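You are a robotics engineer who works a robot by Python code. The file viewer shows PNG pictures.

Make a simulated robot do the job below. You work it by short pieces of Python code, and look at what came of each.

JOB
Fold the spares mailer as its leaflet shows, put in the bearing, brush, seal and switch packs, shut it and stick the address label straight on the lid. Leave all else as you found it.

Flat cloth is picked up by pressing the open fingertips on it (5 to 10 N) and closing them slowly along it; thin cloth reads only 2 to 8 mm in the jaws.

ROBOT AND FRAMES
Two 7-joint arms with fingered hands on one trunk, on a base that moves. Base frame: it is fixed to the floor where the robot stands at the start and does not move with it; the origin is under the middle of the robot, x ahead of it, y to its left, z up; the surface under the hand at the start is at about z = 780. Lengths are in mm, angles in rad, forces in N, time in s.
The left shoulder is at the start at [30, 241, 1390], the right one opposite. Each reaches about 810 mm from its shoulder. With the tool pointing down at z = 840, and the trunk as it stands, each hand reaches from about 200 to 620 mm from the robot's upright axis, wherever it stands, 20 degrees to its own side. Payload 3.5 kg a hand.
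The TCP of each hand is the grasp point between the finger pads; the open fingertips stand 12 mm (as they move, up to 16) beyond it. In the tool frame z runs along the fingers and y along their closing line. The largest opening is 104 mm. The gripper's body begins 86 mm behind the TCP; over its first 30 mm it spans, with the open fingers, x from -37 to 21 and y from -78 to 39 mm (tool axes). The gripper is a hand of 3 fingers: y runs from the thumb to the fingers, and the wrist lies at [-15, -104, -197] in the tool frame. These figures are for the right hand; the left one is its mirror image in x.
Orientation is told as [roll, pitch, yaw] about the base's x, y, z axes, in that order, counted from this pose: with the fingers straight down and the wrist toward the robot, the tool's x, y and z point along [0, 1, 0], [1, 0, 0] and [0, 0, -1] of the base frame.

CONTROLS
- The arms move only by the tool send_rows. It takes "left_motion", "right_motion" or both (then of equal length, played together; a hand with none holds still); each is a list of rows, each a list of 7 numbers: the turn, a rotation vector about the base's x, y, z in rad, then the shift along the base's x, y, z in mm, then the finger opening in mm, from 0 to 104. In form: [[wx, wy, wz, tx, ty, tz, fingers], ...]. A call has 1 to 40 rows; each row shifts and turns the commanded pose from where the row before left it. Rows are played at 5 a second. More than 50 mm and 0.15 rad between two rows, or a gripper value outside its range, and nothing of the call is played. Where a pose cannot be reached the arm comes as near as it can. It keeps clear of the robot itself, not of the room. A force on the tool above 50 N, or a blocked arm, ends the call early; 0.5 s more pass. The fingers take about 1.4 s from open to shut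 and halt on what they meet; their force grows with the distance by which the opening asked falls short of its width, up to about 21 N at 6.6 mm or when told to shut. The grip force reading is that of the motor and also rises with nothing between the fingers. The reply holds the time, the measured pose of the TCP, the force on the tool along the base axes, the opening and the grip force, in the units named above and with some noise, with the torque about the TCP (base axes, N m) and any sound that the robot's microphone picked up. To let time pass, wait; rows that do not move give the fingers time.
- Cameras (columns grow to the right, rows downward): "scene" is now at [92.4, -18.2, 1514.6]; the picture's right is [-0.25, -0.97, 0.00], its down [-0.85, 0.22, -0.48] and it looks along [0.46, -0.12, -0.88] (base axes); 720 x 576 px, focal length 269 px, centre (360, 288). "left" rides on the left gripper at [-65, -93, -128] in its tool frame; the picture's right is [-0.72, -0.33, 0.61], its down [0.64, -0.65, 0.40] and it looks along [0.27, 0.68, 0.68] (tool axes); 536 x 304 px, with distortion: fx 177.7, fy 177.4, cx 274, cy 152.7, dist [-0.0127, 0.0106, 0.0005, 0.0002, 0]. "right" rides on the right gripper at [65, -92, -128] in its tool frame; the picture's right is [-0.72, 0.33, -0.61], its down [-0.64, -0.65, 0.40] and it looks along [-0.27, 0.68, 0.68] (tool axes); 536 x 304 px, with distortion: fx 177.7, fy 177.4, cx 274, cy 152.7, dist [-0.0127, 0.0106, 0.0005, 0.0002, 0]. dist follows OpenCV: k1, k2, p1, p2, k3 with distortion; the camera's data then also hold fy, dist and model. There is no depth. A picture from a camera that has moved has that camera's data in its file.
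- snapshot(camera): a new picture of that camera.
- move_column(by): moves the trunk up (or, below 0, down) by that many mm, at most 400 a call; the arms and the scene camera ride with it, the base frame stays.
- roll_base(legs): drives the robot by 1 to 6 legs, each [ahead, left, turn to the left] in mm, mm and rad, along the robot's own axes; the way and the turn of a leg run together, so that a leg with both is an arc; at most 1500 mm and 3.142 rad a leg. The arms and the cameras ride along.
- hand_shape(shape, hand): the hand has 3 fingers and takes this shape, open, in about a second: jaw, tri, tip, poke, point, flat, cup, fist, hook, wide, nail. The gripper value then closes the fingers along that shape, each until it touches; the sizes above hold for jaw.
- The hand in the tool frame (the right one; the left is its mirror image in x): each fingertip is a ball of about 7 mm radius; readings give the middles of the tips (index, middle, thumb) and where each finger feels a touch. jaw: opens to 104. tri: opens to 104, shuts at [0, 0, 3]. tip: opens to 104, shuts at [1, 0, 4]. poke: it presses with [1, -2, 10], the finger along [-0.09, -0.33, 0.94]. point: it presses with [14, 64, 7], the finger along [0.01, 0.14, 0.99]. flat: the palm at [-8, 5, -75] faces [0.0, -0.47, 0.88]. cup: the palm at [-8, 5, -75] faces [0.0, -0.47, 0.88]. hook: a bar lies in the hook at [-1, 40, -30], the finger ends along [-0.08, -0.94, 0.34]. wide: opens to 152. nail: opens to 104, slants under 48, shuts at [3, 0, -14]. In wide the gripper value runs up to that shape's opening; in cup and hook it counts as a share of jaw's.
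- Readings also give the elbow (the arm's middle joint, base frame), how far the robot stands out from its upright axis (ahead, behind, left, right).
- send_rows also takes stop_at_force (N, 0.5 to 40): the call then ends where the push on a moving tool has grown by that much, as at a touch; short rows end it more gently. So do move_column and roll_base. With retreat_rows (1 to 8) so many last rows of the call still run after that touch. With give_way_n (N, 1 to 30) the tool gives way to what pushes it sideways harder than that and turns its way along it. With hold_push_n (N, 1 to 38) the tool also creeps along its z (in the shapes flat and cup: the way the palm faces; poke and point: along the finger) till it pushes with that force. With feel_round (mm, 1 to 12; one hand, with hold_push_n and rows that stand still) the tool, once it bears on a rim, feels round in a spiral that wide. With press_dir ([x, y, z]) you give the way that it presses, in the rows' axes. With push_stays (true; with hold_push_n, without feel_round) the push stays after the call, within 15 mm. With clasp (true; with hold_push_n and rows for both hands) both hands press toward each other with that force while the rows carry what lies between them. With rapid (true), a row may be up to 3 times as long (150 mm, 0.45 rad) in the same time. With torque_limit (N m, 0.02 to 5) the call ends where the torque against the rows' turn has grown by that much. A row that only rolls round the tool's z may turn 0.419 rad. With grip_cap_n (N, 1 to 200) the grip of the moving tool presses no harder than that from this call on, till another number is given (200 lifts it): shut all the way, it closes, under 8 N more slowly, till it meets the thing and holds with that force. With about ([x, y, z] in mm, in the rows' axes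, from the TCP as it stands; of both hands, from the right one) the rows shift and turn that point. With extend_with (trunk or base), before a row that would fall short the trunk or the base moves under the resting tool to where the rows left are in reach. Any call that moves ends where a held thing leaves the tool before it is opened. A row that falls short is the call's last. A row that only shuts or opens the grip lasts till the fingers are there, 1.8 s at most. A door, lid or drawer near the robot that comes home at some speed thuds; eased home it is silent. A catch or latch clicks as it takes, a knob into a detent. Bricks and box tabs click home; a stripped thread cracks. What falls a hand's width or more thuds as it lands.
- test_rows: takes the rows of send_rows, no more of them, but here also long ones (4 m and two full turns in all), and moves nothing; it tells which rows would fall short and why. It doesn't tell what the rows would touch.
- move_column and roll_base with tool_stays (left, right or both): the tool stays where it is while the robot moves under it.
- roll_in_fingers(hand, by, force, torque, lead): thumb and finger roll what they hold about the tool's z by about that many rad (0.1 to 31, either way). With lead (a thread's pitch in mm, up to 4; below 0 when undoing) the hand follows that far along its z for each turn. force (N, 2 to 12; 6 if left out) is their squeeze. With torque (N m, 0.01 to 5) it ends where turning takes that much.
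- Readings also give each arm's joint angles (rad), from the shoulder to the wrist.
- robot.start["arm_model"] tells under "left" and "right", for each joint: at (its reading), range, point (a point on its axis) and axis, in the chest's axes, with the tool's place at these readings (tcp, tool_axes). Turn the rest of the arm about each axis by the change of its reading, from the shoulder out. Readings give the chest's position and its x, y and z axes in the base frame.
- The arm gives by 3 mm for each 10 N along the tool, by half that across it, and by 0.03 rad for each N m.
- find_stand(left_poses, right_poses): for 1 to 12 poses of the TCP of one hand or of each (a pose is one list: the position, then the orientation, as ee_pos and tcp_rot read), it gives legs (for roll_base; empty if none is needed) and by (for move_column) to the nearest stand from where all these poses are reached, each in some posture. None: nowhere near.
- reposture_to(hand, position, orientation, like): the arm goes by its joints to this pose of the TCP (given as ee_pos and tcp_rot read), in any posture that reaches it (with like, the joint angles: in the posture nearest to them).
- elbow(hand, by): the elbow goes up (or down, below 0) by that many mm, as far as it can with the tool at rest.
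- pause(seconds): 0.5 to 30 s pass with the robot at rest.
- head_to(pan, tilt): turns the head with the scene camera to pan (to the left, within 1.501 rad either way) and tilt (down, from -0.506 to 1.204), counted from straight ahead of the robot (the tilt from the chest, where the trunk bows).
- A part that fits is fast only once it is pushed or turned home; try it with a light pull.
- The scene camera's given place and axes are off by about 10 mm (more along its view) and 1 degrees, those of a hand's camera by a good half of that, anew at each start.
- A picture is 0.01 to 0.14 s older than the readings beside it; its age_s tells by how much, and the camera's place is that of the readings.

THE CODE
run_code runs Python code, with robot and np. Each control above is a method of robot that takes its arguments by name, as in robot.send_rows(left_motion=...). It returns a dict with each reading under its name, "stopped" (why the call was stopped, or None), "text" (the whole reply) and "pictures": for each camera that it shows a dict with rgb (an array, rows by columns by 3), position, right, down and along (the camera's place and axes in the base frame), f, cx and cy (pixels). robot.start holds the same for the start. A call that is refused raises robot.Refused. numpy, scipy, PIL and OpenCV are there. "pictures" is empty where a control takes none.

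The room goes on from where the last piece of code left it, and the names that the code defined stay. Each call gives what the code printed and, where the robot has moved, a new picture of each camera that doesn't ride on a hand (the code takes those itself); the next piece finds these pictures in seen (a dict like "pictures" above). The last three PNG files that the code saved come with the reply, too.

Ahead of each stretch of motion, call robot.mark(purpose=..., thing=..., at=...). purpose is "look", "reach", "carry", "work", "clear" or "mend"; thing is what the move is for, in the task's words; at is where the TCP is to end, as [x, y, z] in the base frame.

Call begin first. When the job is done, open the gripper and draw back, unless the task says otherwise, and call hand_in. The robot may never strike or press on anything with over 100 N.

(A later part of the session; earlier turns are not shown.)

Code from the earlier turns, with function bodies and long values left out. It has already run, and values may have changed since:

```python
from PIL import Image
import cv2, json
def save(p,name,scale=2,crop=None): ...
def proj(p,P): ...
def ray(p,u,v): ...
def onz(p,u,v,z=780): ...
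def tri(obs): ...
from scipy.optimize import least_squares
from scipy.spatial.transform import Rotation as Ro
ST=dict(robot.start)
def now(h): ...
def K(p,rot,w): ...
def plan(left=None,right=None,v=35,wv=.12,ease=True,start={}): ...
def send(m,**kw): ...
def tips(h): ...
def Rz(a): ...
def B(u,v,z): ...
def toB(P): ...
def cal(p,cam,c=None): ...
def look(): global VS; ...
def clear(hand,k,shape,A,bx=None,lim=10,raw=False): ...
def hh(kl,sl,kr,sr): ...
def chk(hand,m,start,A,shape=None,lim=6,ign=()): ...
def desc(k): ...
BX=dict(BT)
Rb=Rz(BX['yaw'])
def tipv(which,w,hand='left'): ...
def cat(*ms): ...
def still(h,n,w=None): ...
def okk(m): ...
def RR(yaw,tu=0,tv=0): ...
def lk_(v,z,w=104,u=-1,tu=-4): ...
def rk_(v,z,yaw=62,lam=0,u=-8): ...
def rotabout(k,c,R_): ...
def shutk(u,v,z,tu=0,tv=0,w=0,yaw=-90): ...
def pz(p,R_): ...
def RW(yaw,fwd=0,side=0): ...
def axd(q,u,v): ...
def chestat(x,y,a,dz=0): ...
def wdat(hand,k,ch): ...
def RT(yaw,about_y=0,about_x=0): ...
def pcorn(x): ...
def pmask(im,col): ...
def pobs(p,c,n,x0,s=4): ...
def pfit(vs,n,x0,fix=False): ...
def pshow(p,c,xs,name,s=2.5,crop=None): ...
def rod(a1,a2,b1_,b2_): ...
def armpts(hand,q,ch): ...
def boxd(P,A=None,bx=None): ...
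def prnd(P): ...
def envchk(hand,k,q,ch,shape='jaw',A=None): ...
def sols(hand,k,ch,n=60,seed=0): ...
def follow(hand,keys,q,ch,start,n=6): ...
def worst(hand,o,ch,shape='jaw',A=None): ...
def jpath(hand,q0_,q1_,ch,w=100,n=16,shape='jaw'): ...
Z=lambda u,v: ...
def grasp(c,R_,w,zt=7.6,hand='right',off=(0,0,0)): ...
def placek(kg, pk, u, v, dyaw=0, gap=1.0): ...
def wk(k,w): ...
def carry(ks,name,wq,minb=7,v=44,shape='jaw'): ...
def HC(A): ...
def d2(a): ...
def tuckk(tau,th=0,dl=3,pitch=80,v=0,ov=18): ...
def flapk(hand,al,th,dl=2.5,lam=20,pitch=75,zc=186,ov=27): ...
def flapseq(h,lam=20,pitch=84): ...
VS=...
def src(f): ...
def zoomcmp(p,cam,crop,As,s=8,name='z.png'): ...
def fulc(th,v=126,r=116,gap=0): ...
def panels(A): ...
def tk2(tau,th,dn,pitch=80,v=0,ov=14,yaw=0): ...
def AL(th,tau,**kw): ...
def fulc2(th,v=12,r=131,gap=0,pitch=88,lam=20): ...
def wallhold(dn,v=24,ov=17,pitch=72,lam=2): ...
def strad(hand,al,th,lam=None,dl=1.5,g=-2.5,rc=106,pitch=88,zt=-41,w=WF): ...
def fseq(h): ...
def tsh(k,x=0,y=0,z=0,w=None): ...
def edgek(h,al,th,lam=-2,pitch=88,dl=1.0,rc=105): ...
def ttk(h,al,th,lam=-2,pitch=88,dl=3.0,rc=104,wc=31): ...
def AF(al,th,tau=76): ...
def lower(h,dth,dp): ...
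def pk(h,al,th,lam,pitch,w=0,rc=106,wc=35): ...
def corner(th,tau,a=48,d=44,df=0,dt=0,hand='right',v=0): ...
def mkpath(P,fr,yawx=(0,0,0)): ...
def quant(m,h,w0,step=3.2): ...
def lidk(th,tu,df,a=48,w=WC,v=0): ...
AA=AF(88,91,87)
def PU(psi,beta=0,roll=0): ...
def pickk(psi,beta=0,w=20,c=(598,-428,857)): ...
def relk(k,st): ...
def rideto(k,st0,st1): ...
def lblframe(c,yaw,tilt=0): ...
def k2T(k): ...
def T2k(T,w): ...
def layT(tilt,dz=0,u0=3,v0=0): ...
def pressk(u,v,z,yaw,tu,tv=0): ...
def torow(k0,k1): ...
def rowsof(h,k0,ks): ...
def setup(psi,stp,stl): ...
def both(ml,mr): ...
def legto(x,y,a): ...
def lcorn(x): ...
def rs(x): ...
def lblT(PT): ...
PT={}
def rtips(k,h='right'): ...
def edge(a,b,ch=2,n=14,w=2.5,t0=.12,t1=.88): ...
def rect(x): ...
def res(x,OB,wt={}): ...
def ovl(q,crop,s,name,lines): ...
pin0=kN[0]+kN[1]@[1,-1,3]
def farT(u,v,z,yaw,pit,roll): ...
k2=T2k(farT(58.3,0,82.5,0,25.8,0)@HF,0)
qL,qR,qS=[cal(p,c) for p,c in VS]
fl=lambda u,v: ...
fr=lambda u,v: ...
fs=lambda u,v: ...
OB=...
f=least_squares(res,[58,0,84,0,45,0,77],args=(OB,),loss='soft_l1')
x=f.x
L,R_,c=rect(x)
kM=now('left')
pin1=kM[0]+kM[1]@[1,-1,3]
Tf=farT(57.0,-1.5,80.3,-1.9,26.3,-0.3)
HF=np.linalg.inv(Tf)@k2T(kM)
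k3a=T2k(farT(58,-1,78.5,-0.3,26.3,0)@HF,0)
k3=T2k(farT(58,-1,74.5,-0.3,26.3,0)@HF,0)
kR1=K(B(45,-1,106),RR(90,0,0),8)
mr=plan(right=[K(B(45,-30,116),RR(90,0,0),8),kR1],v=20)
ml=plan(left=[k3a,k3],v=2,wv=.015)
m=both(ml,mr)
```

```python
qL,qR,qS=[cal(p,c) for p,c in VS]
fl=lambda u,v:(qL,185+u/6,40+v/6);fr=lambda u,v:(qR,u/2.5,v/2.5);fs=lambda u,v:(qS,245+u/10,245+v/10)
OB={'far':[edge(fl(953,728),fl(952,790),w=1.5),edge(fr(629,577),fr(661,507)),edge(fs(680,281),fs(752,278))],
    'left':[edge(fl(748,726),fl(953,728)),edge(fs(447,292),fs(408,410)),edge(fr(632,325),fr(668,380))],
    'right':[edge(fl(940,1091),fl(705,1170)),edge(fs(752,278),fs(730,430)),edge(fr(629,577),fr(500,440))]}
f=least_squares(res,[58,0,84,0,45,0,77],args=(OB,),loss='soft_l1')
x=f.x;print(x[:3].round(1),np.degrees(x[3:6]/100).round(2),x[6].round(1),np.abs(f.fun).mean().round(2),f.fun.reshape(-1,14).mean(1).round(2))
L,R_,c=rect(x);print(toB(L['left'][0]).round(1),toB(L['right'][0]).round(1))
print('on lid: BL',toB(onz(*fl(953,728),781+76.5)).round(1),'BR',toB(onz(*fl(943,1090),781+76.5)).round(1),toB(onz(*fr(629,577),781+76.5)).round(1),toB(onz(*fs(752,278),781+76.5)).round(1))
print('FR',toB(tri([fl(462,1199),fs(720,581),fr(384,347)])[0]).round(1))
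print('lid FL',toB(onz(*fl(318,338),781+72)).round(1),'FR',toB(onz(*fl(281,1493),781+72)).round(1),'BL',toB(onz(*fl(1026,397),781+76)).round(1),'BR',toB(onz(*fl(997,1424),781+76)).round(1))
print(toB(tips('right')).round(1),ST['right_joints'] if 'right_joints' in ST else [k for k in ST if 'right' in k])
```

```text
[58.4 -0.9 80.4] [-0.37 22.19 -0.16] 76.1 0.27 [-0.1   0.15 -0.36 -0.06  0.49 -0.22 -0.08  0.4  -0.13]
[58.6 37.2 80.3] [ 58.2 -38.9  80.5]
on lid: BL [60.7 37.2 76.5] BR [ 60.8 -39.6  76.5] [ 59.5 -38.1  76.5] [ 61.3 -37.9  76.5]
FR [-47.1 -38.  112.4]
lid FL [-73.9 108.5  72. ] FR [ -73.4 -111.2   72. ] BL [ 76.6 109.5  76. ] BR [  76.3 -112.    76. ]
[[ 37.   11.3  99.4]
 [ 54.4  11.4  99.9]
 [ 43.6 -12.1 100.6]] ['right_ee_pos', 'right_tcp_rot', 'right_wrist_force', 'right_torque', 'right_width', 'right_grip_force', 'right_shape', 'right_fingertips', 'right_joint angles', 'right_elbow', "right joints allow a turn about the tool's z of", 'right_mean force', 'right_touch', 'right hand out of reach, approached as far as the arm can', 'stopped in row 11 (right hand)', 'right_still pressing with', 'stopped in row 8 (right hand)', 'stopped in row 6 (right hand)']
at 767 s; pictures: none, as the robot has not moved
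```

```python
robot.mark(purpose="work",thing="address label",at=[float(v) for v in B(45,-1,86)])
m={'right_motion':[[0.3,0,0,0,0,0,8][:0]+[0,0,0,0.3,0,-4,8],[0,0,0,0.3,0,-4,8],[0,0,0,0,0,-2,8]]+[[0,0,0,0,0,0,8]]*3}
if okk(m): r=send(m,hold_push_n=5,push_stays=True)
print(toB(now('right')[0]).round(1),toB(tips('right')).round(1))
look()
save(VS[0][0],'a.png',6,(185,40,395,300));save(VS[1][0],'b.png',2.5);save(VS[2][0],'c.png',10,(245,245,365,345))
```

```text
6 rows: every row is in reach
t 768.6 stopped: None
  left [402.2, 161.5, 892.3] [-0.639, 0.824, 1.859] F [0.8, 0.4, -1.5] T [0.03, 0.01, 0.03] w 0.0 g 12.0
  right [482.2, 144.7, 867.8] [-0.002, -0.002, 1.548] F [-1.5, 0.3, 5.3] T [-0.05, 0.04, 0.01] w 8.7 g 0.0
  > left_mean force: [0.82, 0.3, -1.06]
  > left_touch: [[-4.5, 0.1, 3.7], [8.2, -1.6, 1.3], [-1.0, 0.3, 2.2]]
  > right_mean force: [-0.28, 0.03, 2.24]
  > right_touch: [[8.8, 12.1, 11.5], [-8.1, 7.7, 12.5], [4.0, -14.7, 11.3]]
  > right joints allow a turn about the tool's z of: [0.175, 0.0]
[44.9 -1.1 86.8] [[ 38.6  10.5  82.4]
 [ 56.   10.6  82.9]
 [ 45.2 -12.9  83.6]]
at 769 s; pictures: scene, a.png, b.png, c.png
```

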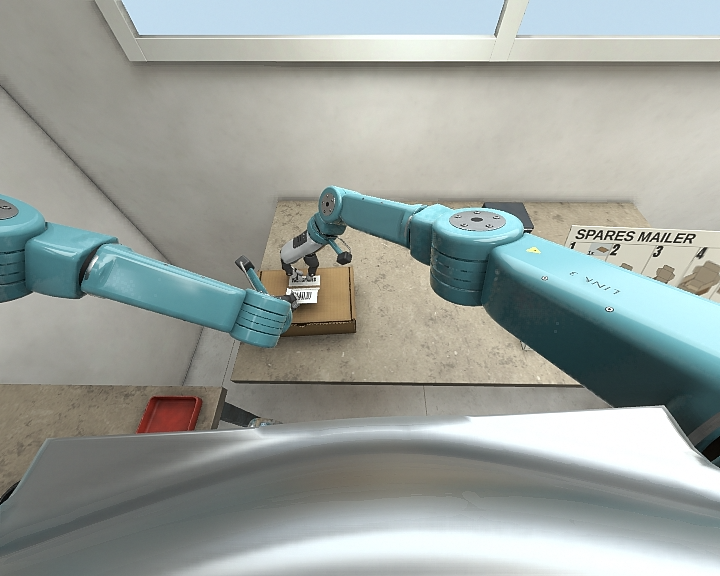

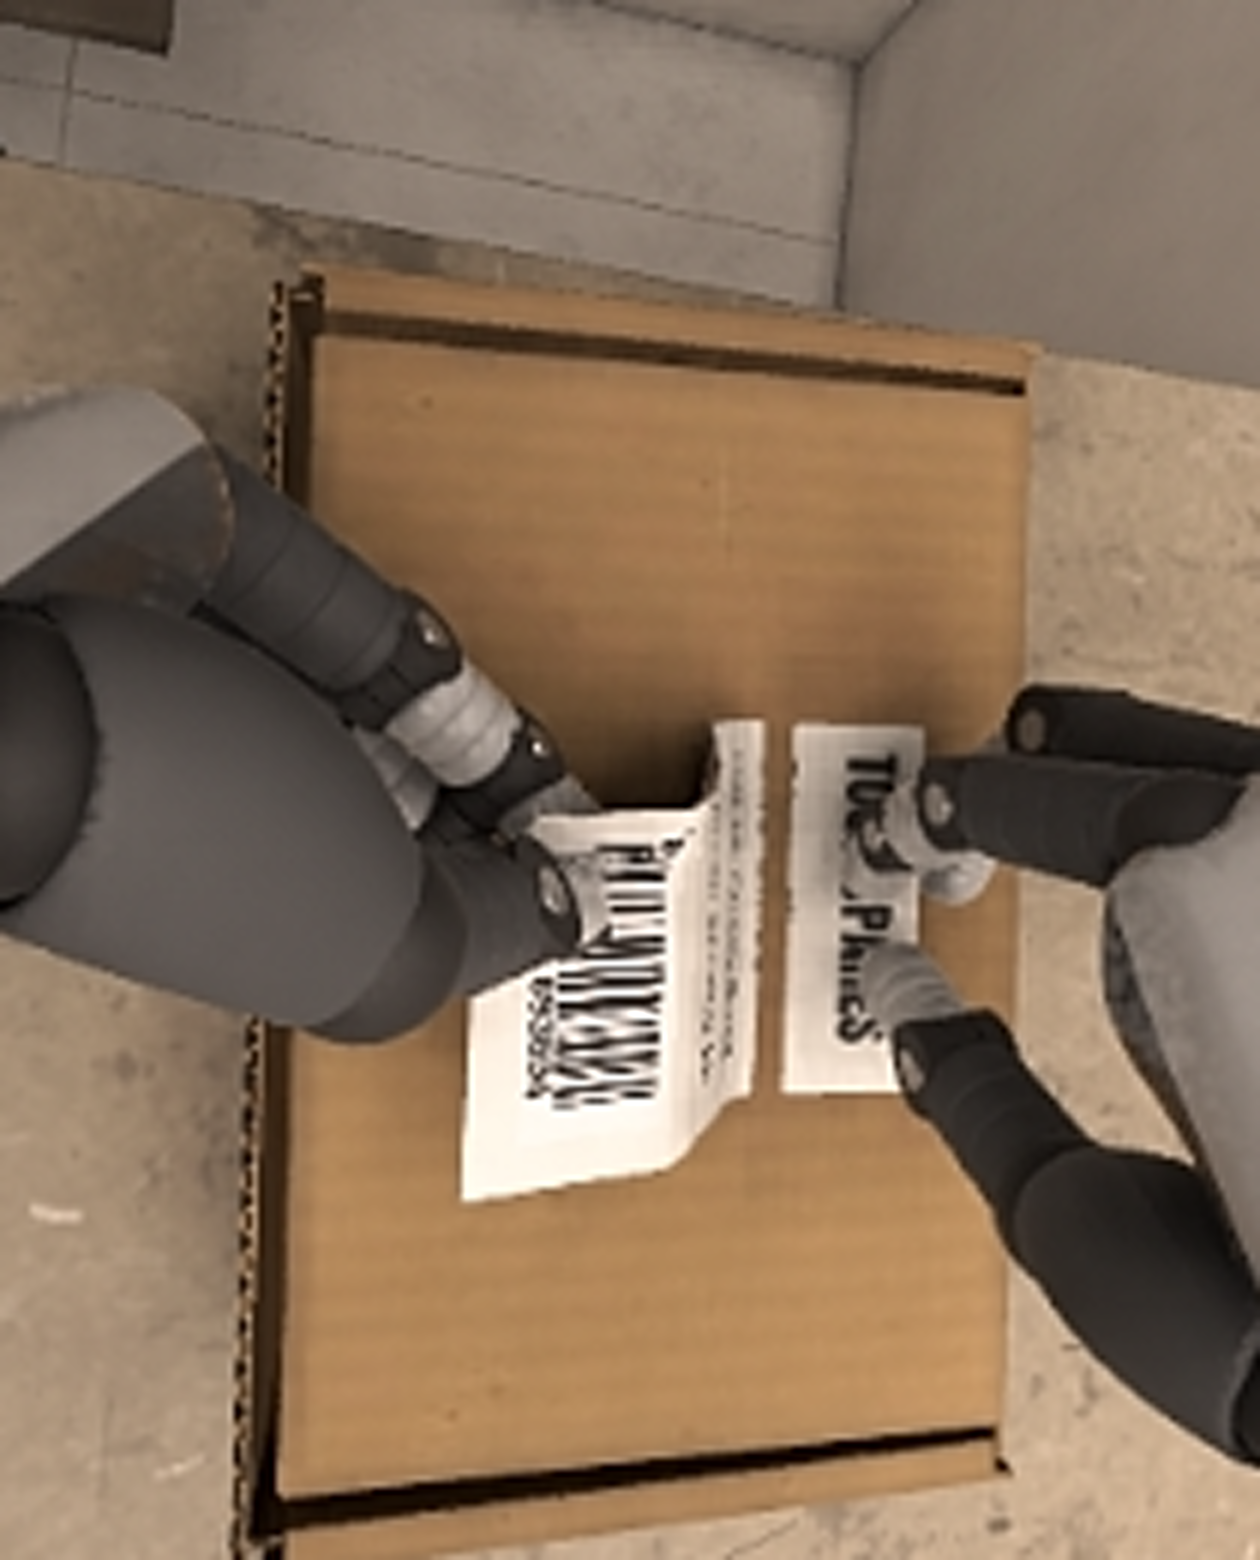

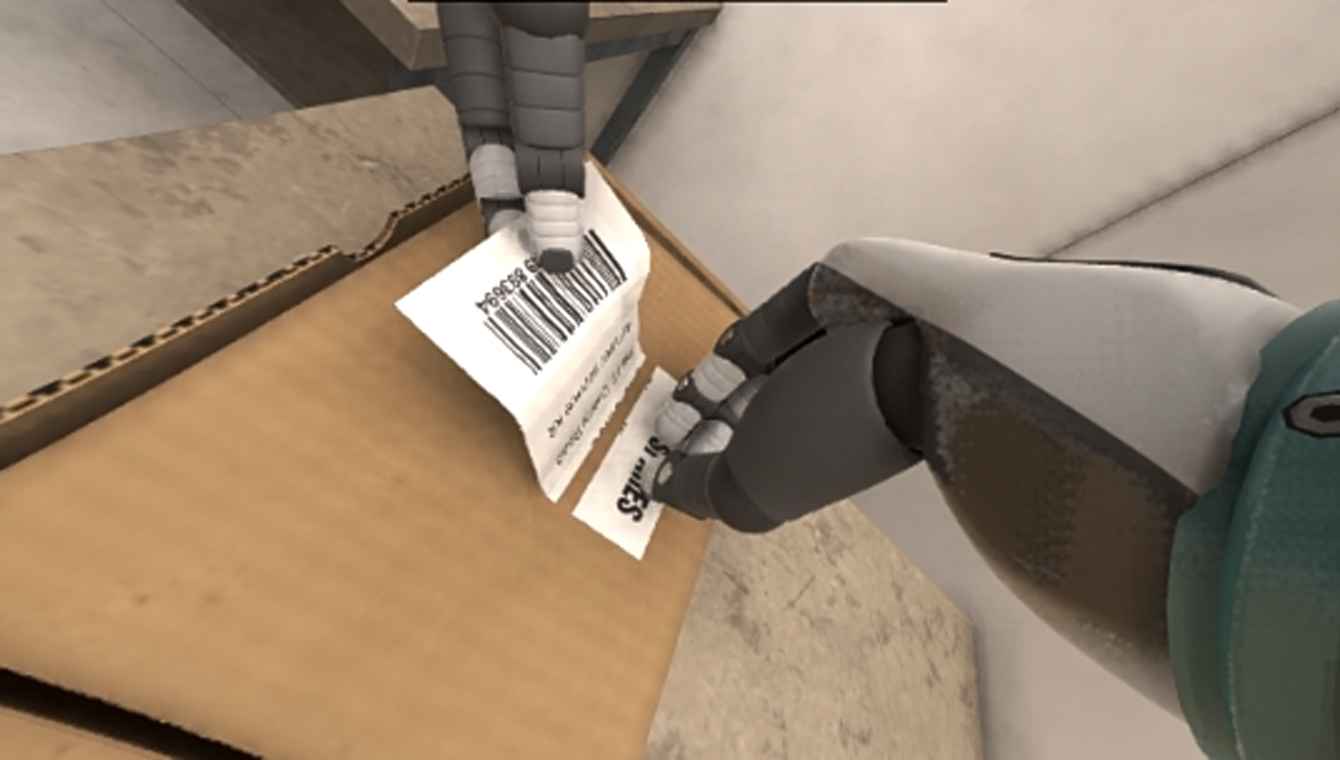

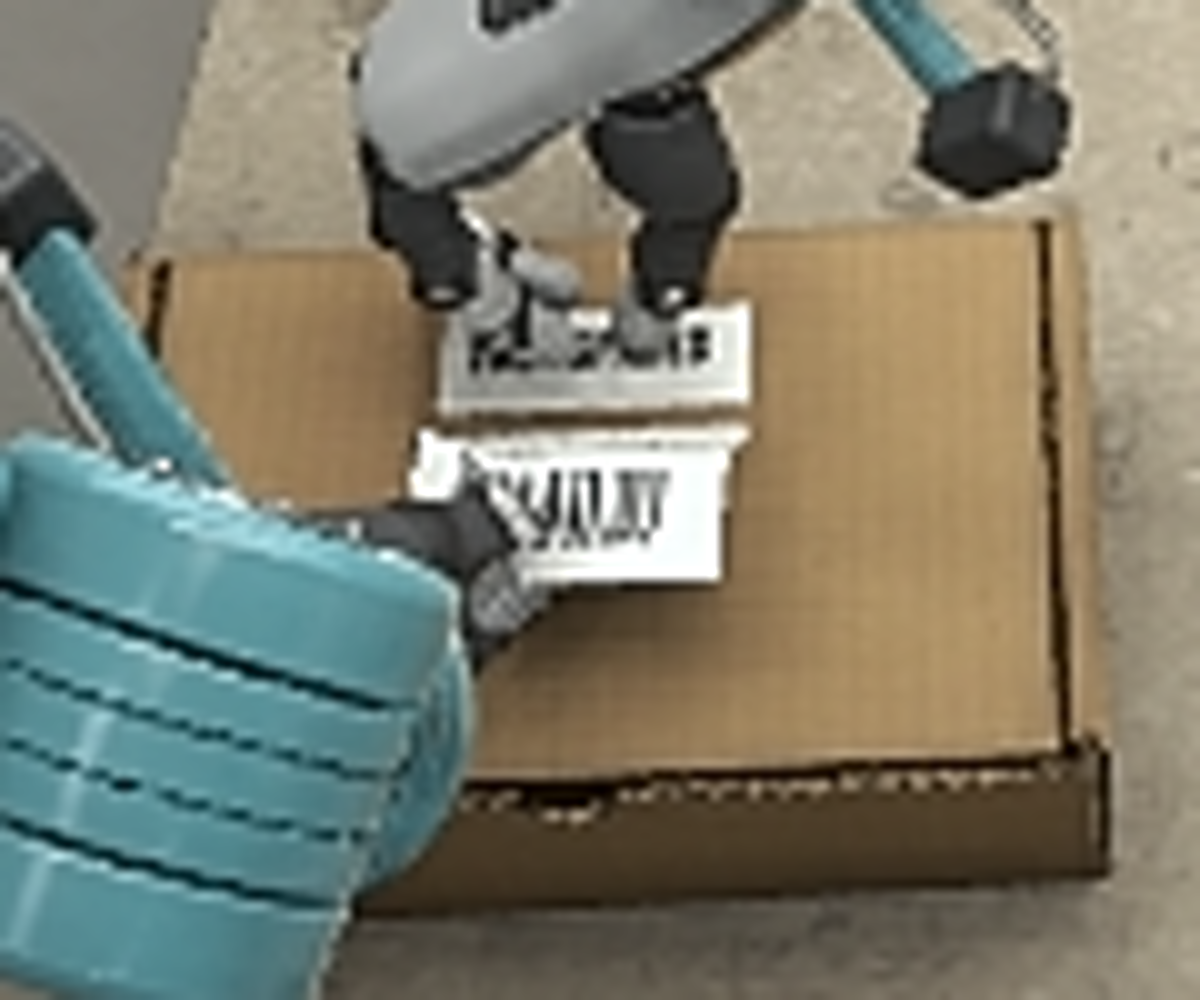

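```python
qL,qR,qS=[cal(p,c) for p,c in VS]
fl=lambda u,v:(qL,185+u/6,40+v/6);fr=lambda u,v:(qR,u/2.5,v/2.5);fs=lambda u,v:(qS,245+u/10,245+v/10)
for n,o in {'BL':fl(924,727),'gapL far':fl(796,724),'gapR far':fl(781,1091),'gapL near':fl(765,719),'gapR near':fl(751,1095),'BR r':fr(641,558),'gapR far r':fr(572,514),'gapR near r':fr(556,503),'gapL far r':fr(659,366),'gapL near r':fr(647,360)}.items(): print(n,toB(onz(*o,781+75.7)).round(1))
print('FR',toB(tri([fl(462,1199),fr(395,304)])[0]).round(1),'bend',toB(tri([fl(675,1163),fr(521,428)])[0]).round(1))
kM=now('left');print((Rb.T@kM[1]).round(2),toB(tips('left')).round(1))
for d in ((0,0,0),(-10,8,0),(-20,16,1),(-30,24,3)):
    k=K(kM[0]+Rb@np.array(d,float),kM[1],14);print(d,clear('left',k,'jaw',AA,lim=15),[toB(k[0]+k[1]@tipv(t,14)).round(0).tolist() for t in 'imt'])
```

```text
BL [54.6 37.3 75.7]
gapL far [25.4 37.2 75.7]
gapR far [ 24.5 -38.1  75.7]
gapL near [18.5 38.1 75.7]
gapR near [ 18.  -38.6  75.7]
BR r [ 52.5 -37.3  75.7]
gapR far r [ 23.3 -38.4  75.7]
gapR near r [ 16.9 -38.4  75.7]
gapL far r [24.4 37.9 75.7]
gapL near r [18.3 35.9 75.7]
FR [-47.  -37.8 113.2] bend [ -8.1 -38.8 103.1]
[[-0.63 -0.21  0.75]
 [-0.66  0.65 -0.38]
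 [-0.41 -0.73 -0.55]] [[-30.1  20.5 107.4]
 [-39.9   6.2 102.9]
 [-33.7   9.6 113.8]]
(0, 0, 0) {'fw': (5.4, [13, 45, -31]), 'lid': (7.7, [12, 28, -5]), 'tk': (8.5, [13, 45, -31])} [[-32.0, 26.0, 102.0], [-42.0, 14.0, 94.0], [-30.0, 3.0, 121.0]]
(-10, 8, 0) {'fw': (6.0, [13, 45, -31]), 'lid': (7.9, [12, 28, -5]), 'tk': (8.6, [12, 35, -16])} [[-42.0, 34.0, 102.0], [-52.0, 22.0, 94.0], [-40.0, 11.0, 121.0]]
(-20, 16, 1) {'fw': (6.6, [12, 31, -10]), 'lid': (9.1, [12, 28, -5]), 'tk': (9.1, [12, 28, -5])} [[-52.0, 42.0, 103.0], [-62.0, 30.0, 95.0], [-50.0, 19.0, 122.0]]
(-30, 24, 3) {'fw': (8.2, [12, 28, -5]), 'lid': (13.8, [12, 28, -5]), 'tk': (13.8, [12, 28, -5])} [[-62.0, 50.0, 105.0], [-72.0, 38.0, 97.0], [-60.0, 27.0, 124.0]]
at 769 s; pictures: none, as the robot has not moved
```

```python
kc=K(kM[0],kM[1],14)
ks=[K(kM[0]+Rb@np.array(d,float),kM[1],14) for d in ((-14,11,0),(-28,28,2),(-34,48,5))]
m=cat(still('left',1,14),plan(left=ks,v=14,start={'left':kc}))
robot.mark(purpose="clear",thing="address label",at=[float(v) for v in ks[-1][0]])
chk('left',m,kM,AA,'jaw',lim=5)
if okk(m): r=send(m)
look()
save(VS[0][0],'a.png',2.5);save(VS[1][0],'b.png',2.5);save(VS[2][0],'c.png',10,(245,245,365,345))
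```

```text
row 1 left {'fw': (4.9, [13, 45, -31])}
7 rows: every row is in reach
t 771.6 stopped: None
  left [368.7, 210.7, 897.8] [-0.64, 0.823, 1.857] F [0.3, -0.3, -1.7] T [0.01, 0.01, 0.01] w 13.6 g 0.1
  right [480.6, 145.9, 867.3] [-0.002, -0.001, 1.548] F [-0.5, 1.0, 4.1] T [-0.03, 0.0, 0.0] w 10.3 g 5.5
  > right_touch: [[8.7, 11.9, 12.3], -, [2.6, -16.0, 12.3]]
  > left joints allow a turn about the tool's z of: [1.571, -1.571]
at 772 s; pictures: scene, a.png, b.png, c.png
```

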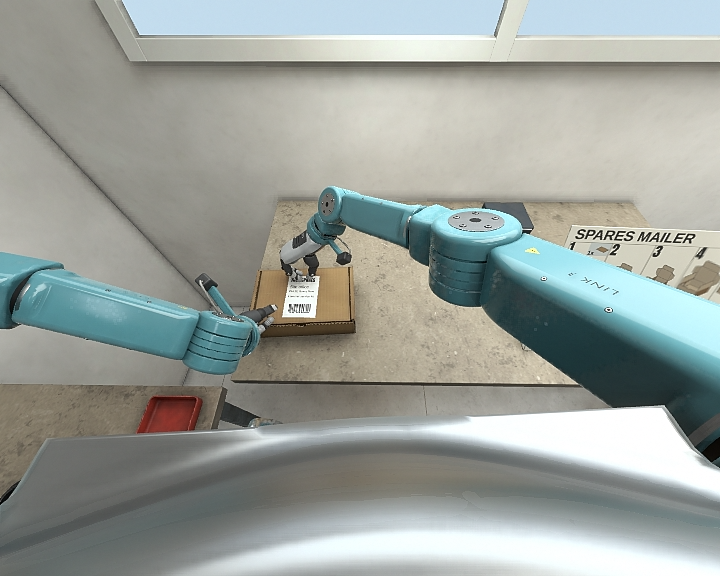

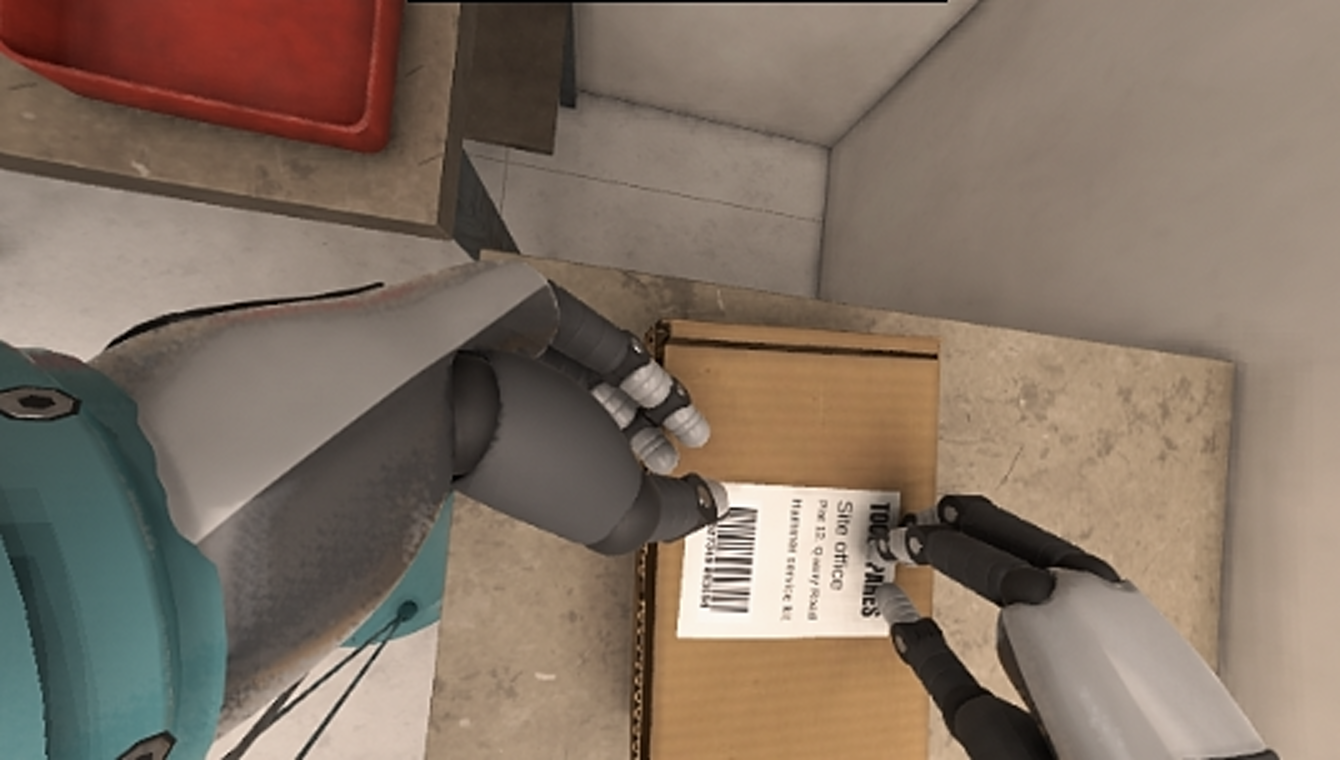

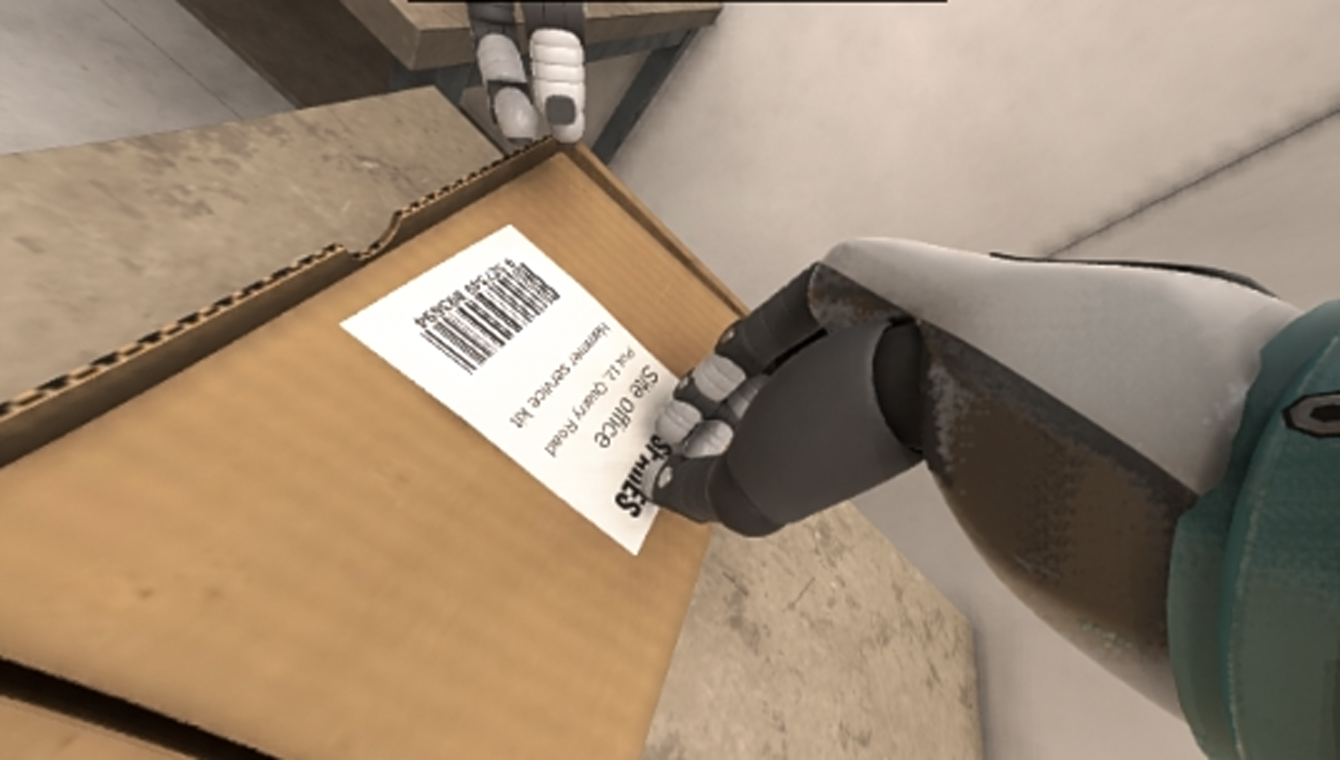

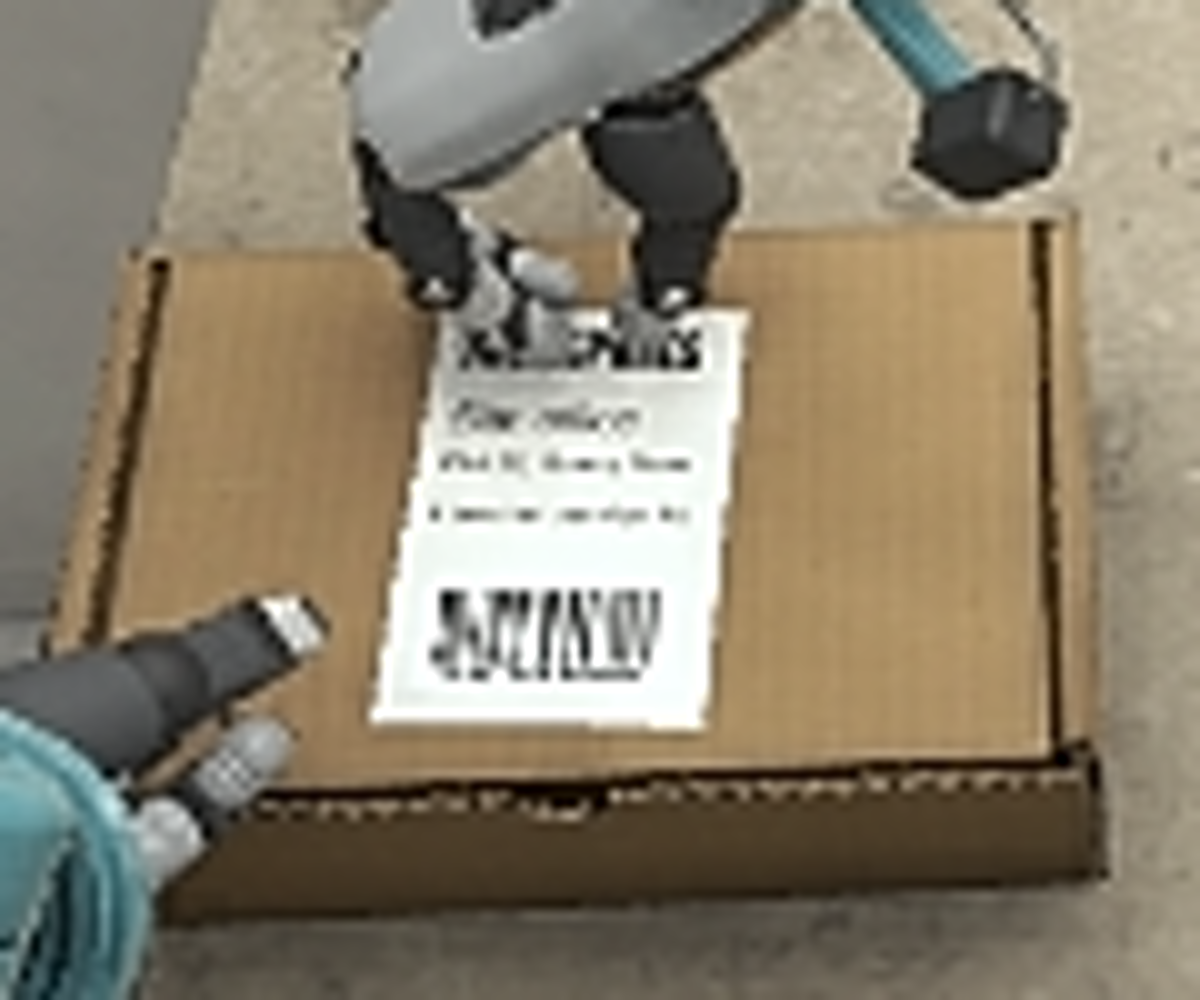

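```python
qL,qR,qS=[cal(p,c) for p,c in VS]
def lidz(u): return 74.2+u*0.027
def onlid(q,a,b,dz=0):
    z=75
    for i in range(3): P=toB(onz(q,a,b,781+z));z=lidz(P[0])+dz
    return P
def line(e,ax,dz=0):
    P=np.array([onlid(e[0],*p,dz) for p in e[1]])
    if ax=='u': c=np.polyfit(P[:,0],P[:,1],1);return round(float(np.degrees(c[0])),2),round(float(c[1]),1)
    c=np.polyfit(P[:,1],P[:,0],1);return round(float(np.degrees(-c[0])),2),round(float(c[1]),1)
fl=lambda u,v:(qL,u/2.5,v/2.5);fr=lambda u,v:(qR,u/2.5,v/2.5);fs=lambda u,v:(qS,245+u/10,245+v/10)
print('label left ',line(edge(fl(728,484),fl(899,493)),'u',1),line(edge(fr(512,226),fr(672,378)),'u',1),line(edge(fs(373,722),fs(443,325)),'u',1))
print('label right',line(edge(fl(677,637),fl(886,635)),'u',1),line(edge(fr(340,324),fr(636,554)),'u',1),line(edge(fs(705,728),fs(748,312)),'u',1))
print('label near ',line(edge(fl(677,637),fl(686,540)),'v',1),line(edge(fr(340,324),fr(512,226)),'v',1),line(edge(fs(373,722),fs(705,728)),'v',1))
print('lid back   ',line(edge(fl(940,360),fl(934,500),w=3),'v'),line(edge(fr(708,540),fr(646,750),w=3),'v'),line(edge(fs(745,233),fs(1030,222)),'v'))
print('lid front  ',line(edge(fr(0,466),fr(558,150),ch=0,w=1.6),'v'),line(edge(fs(270,790),fs(1050,753),ch=0,w=1.2),'v'))
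print('lid sides  ',line(edge(fl(668,344),fl(937,359),ch=0,w=1.6),'u'),line(edge(fr(0,657),fr(265,758),ch=0,w=3),'u'),line(edge(fs(1030,222),fs(1050,753),ch=0,w=1.2),'u'),line(edge(fs(170,260),fs(112,640),ch=0,w=1.2),'u'))
for n,o in {'FR':[fl(677,637),fr(340,324),fs(705,728)],'FL':[fr(512,226),fs(373,722)],'BR':[fr(636,554),fs(748,312)]}.items(): print(n,toB(tri(o)[0]).round(1),tri(o)[1])
def rectify(q,s=5,dz=0):
    U,V=np.meshgrid(np.arange(100,-100,-1/s),np.arange(130,-130,-1/s),indexing='ij');P=BX['c']+np.stack([U,V,lidz(U)+dz],-1)@Rb.T
    uv=proj(q,P.reshape(-1,3)).reshape(*U.shape,2).astype(np.float32)-.5;im=cv2.remap(q['rgb'],uv[...,0],uv[...,1],cv2.INTER_CUBIC)
    for u in(-74.4,77,-58.6,58.6): im[int((100-u)*s),::8]=(255,0,0)
    for v in(-110,110,-38.3,38.3): im[::8,int((130-v)*s)]=(255,0,0)
    return im
for q,n in((qL,'a'),(qR,'b'),(qS,'c')): Image.fromarray(rectify(q)).save(n+'.png')
```

```text
label left  (-3.53, 41.1) (-4.51, 43.2) (-4.13, 43.8)
label right (-3.6, -35.4) (-3.82, -34.0) (-4.01, -33.1)
label near  (-3.69, -62.5) (-3.5, -62.8) (-4.63, -61.4)
lid back    (-0.76, 76.4) (-0.15, 77.1) (-3.56, 80.5)
lid front   (-0.71, -76.0) (-0.4, -73.9)
lid sides   (-0.44, 109.8) (-0.51, -110.5) (-0.58, -108.7) (-0.28, 111.3)
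FR [-64.3 -29.9  74.1] [np.float64(0.3), np.float64(0.4), np.float64(0.5)]
FL [-58.5  46.7  73.7] [np.float64(0.4), np.float64(0.4)]
BR [ 49.2 -37.2  78.1] [np.float64(0.2), np.float64(0.2)]
at 772 s; pictures: a.png, b.png, c.png
```

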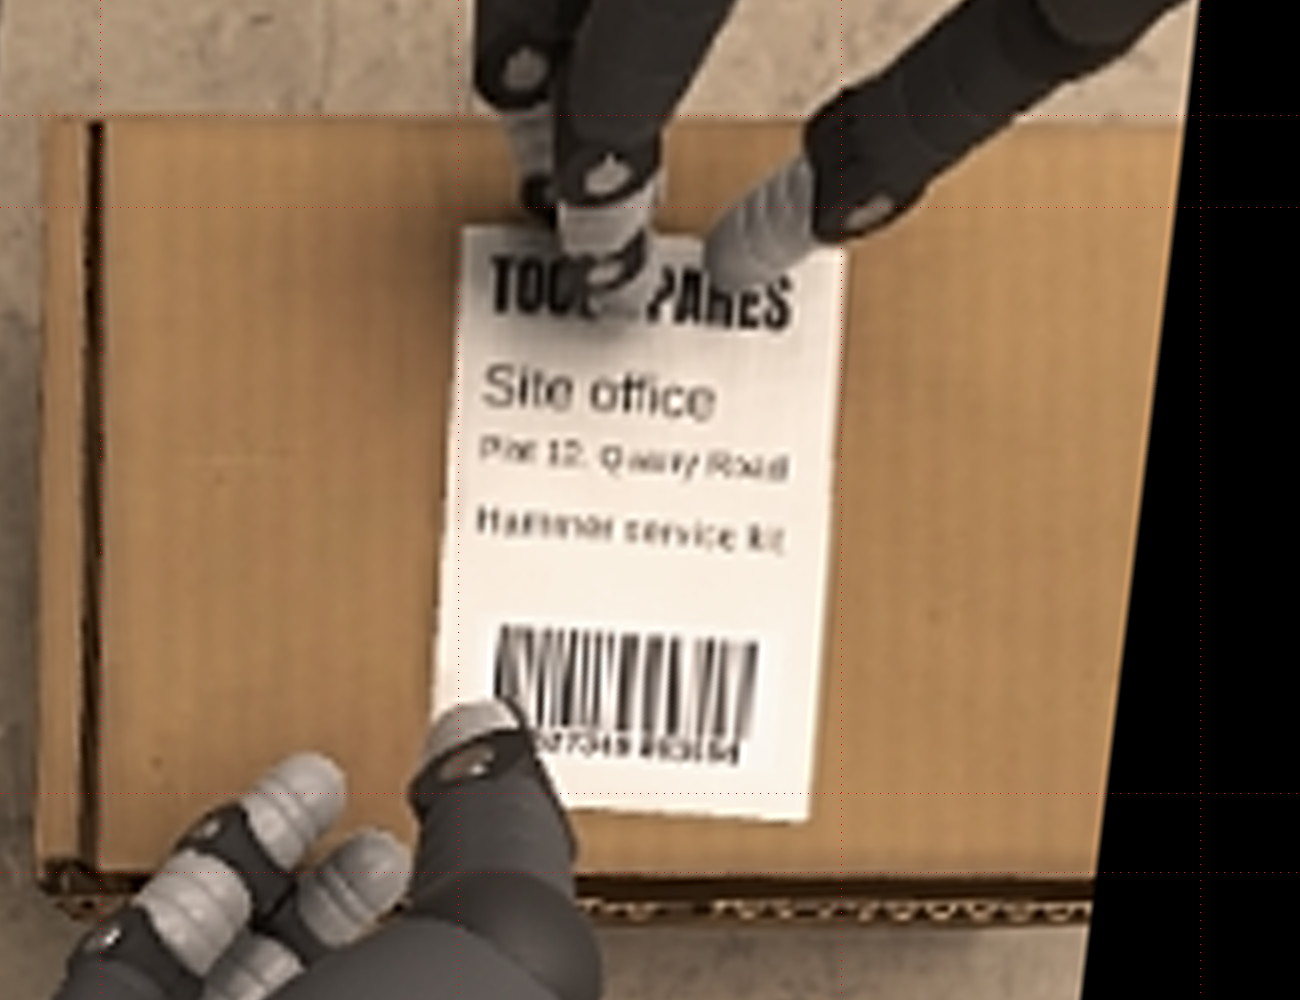

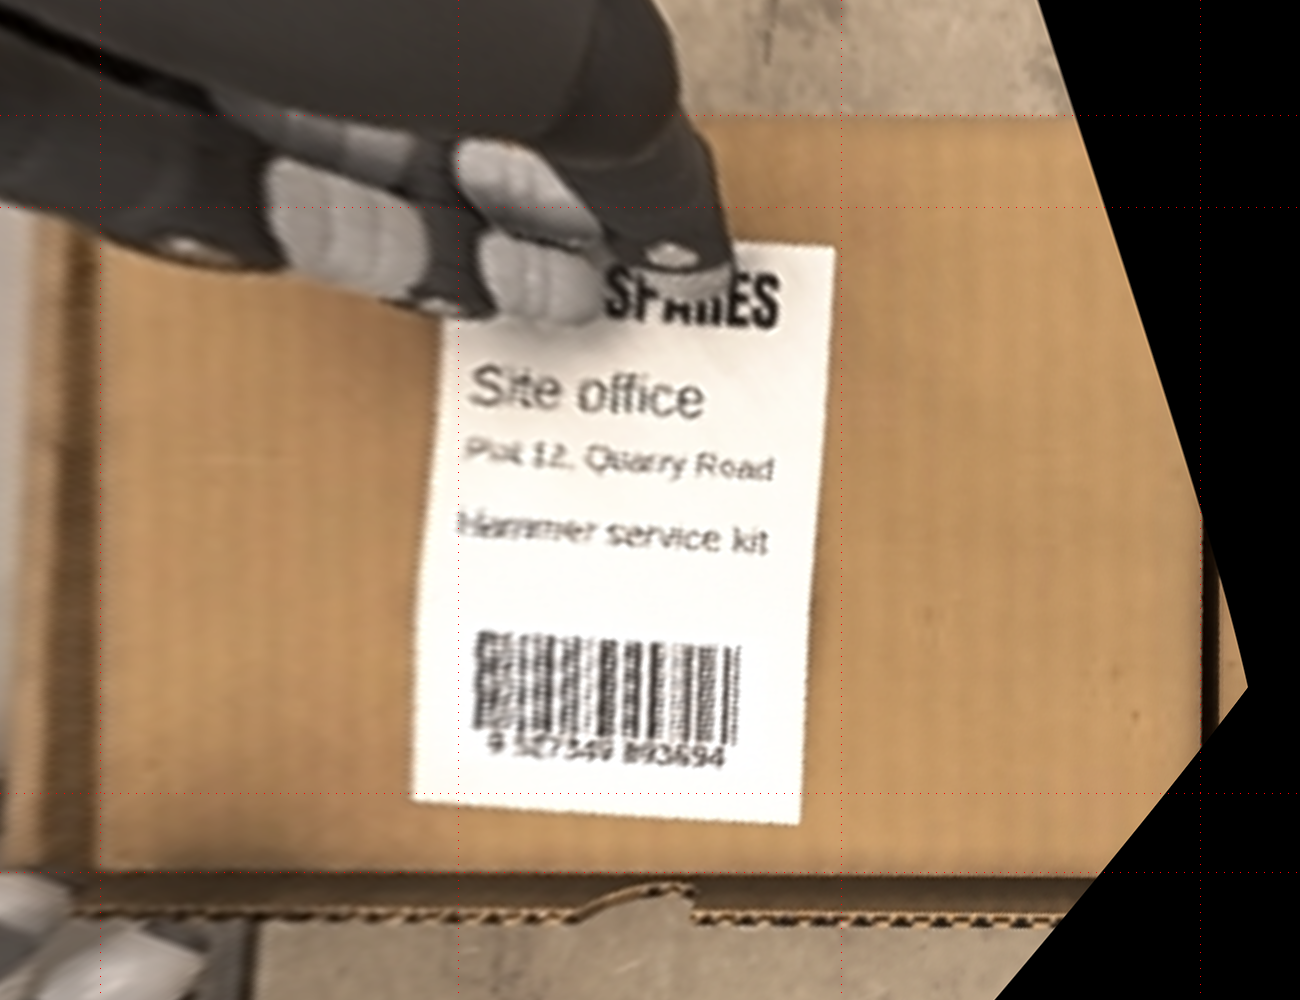

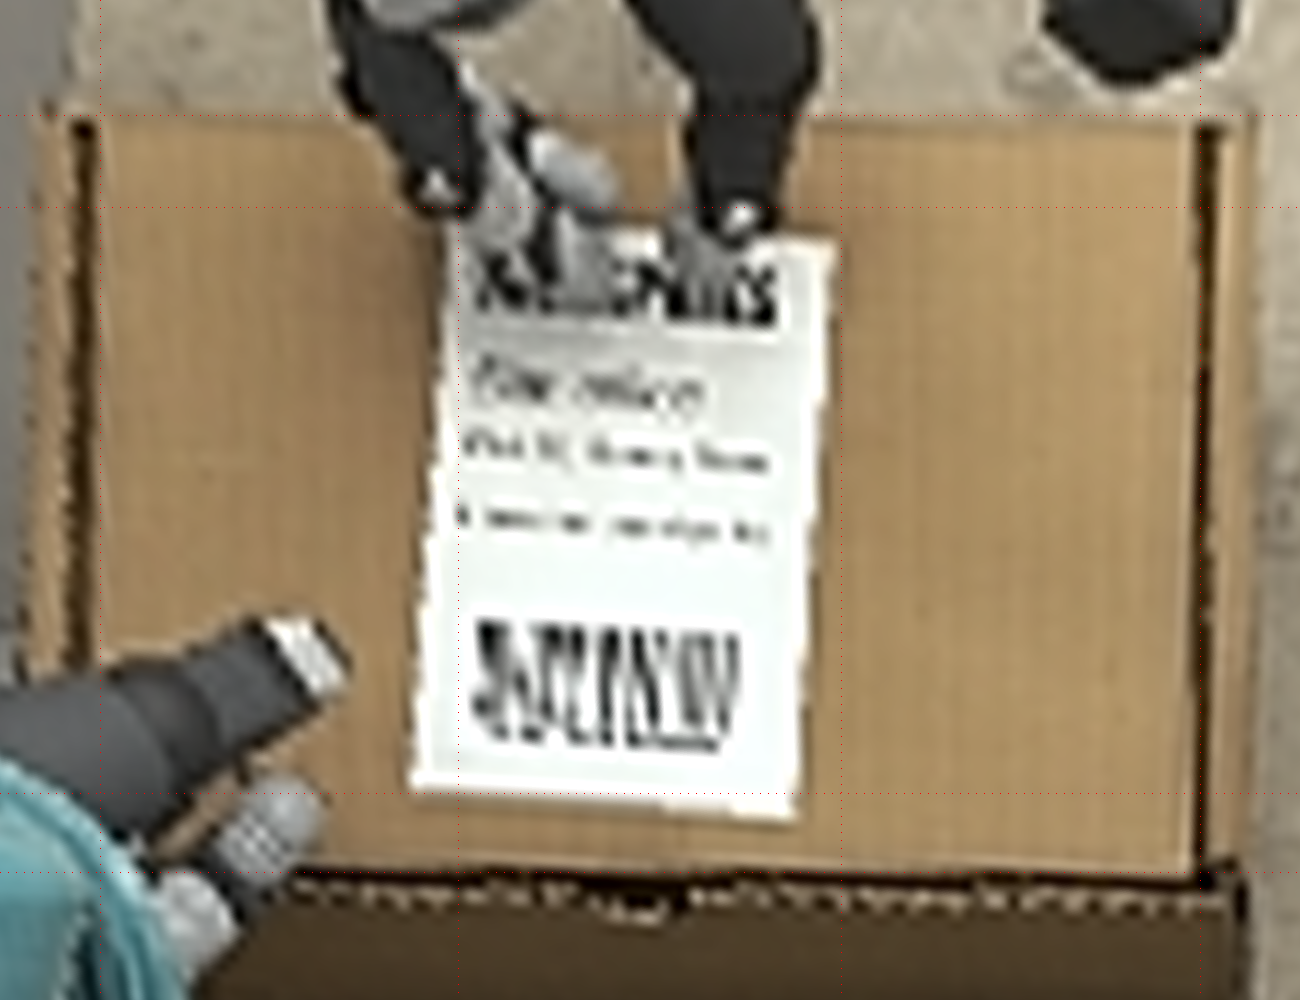

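```python
kL=now('left');kRn=now('right');print(ST['left_joint angles'],ST['right_joint angles'])
def lvl(R_,row):
    up=R_@(np.array(row)/np.linalg.norm(row));ax=np.cross(up,[0,0,1]);a=np.arcsin(np.linalg.norm(ax));return Ro.from_rotvec(ax/np.linalg.norm(ax)*a).as_matrix()@R_
for row,yw in (((0,-.45,-.89),0),((-.1,-.5,-.86),0),((-.1,-.5,-.86),-25),((0,-.3,-.95),-25),((0,-.5,-.86),-45)):
    R_=Rz(np.radians(yw))@lvl(kL[1],row);tp=(tipv('i',14)+tipv('m',14))/2
    k=K(B(-5,90,74.2+7)-R_@tp,R_,14)
    t=robot.test_rows(**rowsof('left',kL,[k]))['text'].split('\n')[0]
    print(row,yw,round(np.degrees(np.linalg.norm(Ro.from_matrix(R_@kL[1].T).as_rotvec()))),(Rb.T@R_)[:,2].round(2),t[:90],[toB(k[0]+k[1]@tipv(x_,14)).round(0).tolist() for x_ in 'imt'],clear('left',k,'jaw',AA,lim=5),[hh(k,'jaw',K(B(u,3,86),RR(87,0,0),w),'jaw') for u in(40,0,-50) for w in (8,50)])
for a in (4,8,12):
    print(a,robot.test_rows(**rowsof('right',kRn,[K(kRn[0],Rz(np.radians(a))@kRn[1],8)]))['text'].split('\n')[0])
```

```text
[1.414, 0.737, -2.197, 2.278, 0.4, -1.361, -2.047] [1.234, -0.258, -1.656, 0.429, 2.005, -0.859, -1.168]
(0, -0.45, -0.89) 0 35 [ 0.29 -0.34 -0.89] every row is in reach [[1.0, 96.0, 81.0], [-11.0, 84.0, 81.0], [13.0, 72.0, 95.0]] {'lid': (-0.4, [-6, 14, 4])} [21.1, 12.4, 8.0, -0.7, 34.0, 33.7]
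(-0.1, -0.5, -0.86) 0 29 [ 0.39 -0.33 -0.86] every row is in reach [[1.0, 96.0, 82.0], [-11.0, 84.0, 80.0], [11.0, 72.0, 97.0]] {'lid': (-1.2, [11, 14, 4])} [22.5, 14.6, 7.6, -1.2, 29.7, 27.3]
(-0.1, -0.5, -0.86) -25 38 [ 0.21 -0.46 -0.86] left hand would fall short: row 1 (row 1: joint 3, 7 at its end (1 is at the shoulder); sh [[3.0, 92.0, 82.0], [-13.0, 88.0, 80.0], [2.0, 67.0, 97.0]] {'lid': (-1.1, [11, 14, 4]), 'soL': (3.9, [12, 35, -16]), 'spL': (1.1, [12, 31, -10]), 'siL': (1.1, [12, 31, -10]), 'dfL': (1.3, [12, 28, -5])} [24.5, 18.7, 6.1, -0.6, 23.3, 19.1]
(0, -0.3, -0.95) -25 49 [ 0.07 -0.29 -0.95] left hand would fall short: row 1 (row 1: joint 7 at its end (1 is at the shoulder); short [[3.0, 92.0, 81.0], [-13.0, 88.0, 81.0], [4.0, 64.0, 91.0]] {'lid': (-0.5, [-6, 14, 4])} [16.2, 11.5, -2.4, -7.8, 24.9, 22.8]
(0, -0.5, -0.86) -45 55 [-0.03 -0.5  -0.86] left hand would fall short: row 1 (row 1: joint 3, 7 at its end (1 is at the shoulder); sh [[3.0, 90.0, 81.0], [-13.0, 90.0, 81.0], [-4.0, 65.0, 97.0]] {'lid': (-0.5, [-6, 14, 4]), 'soL': (3.2, [12, 31, -10]), 'spL': (0.4, [12, 31, -10]), 'siL': (0.4, [12, 31, -10]), 'dfL': (0.5, [12, 28, -5])} [26.7, 21.6, 7.5, -0.8, 19.3, 15.0]
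4 every row is in reach
8 right hand would fall short: row 1 (row 1: the arm is stretched; short by 1.0 mm and 0.105 rad; the last pose is in reach with the trunk moved by -100.0 mm; with extend_with the robot looks for a place from which the rows are in reach)
12 right hand would fall short: row 1 (row 1: joint 2 at its end (1 is at the shoulder); short by 2.0 mm and 0.157 rad; the last pose is in reach with the trunk moved by -150.0 mm; with extend_with the robot looks for a place from which the rows are in reach)
at 772 s; pictures: scene
```

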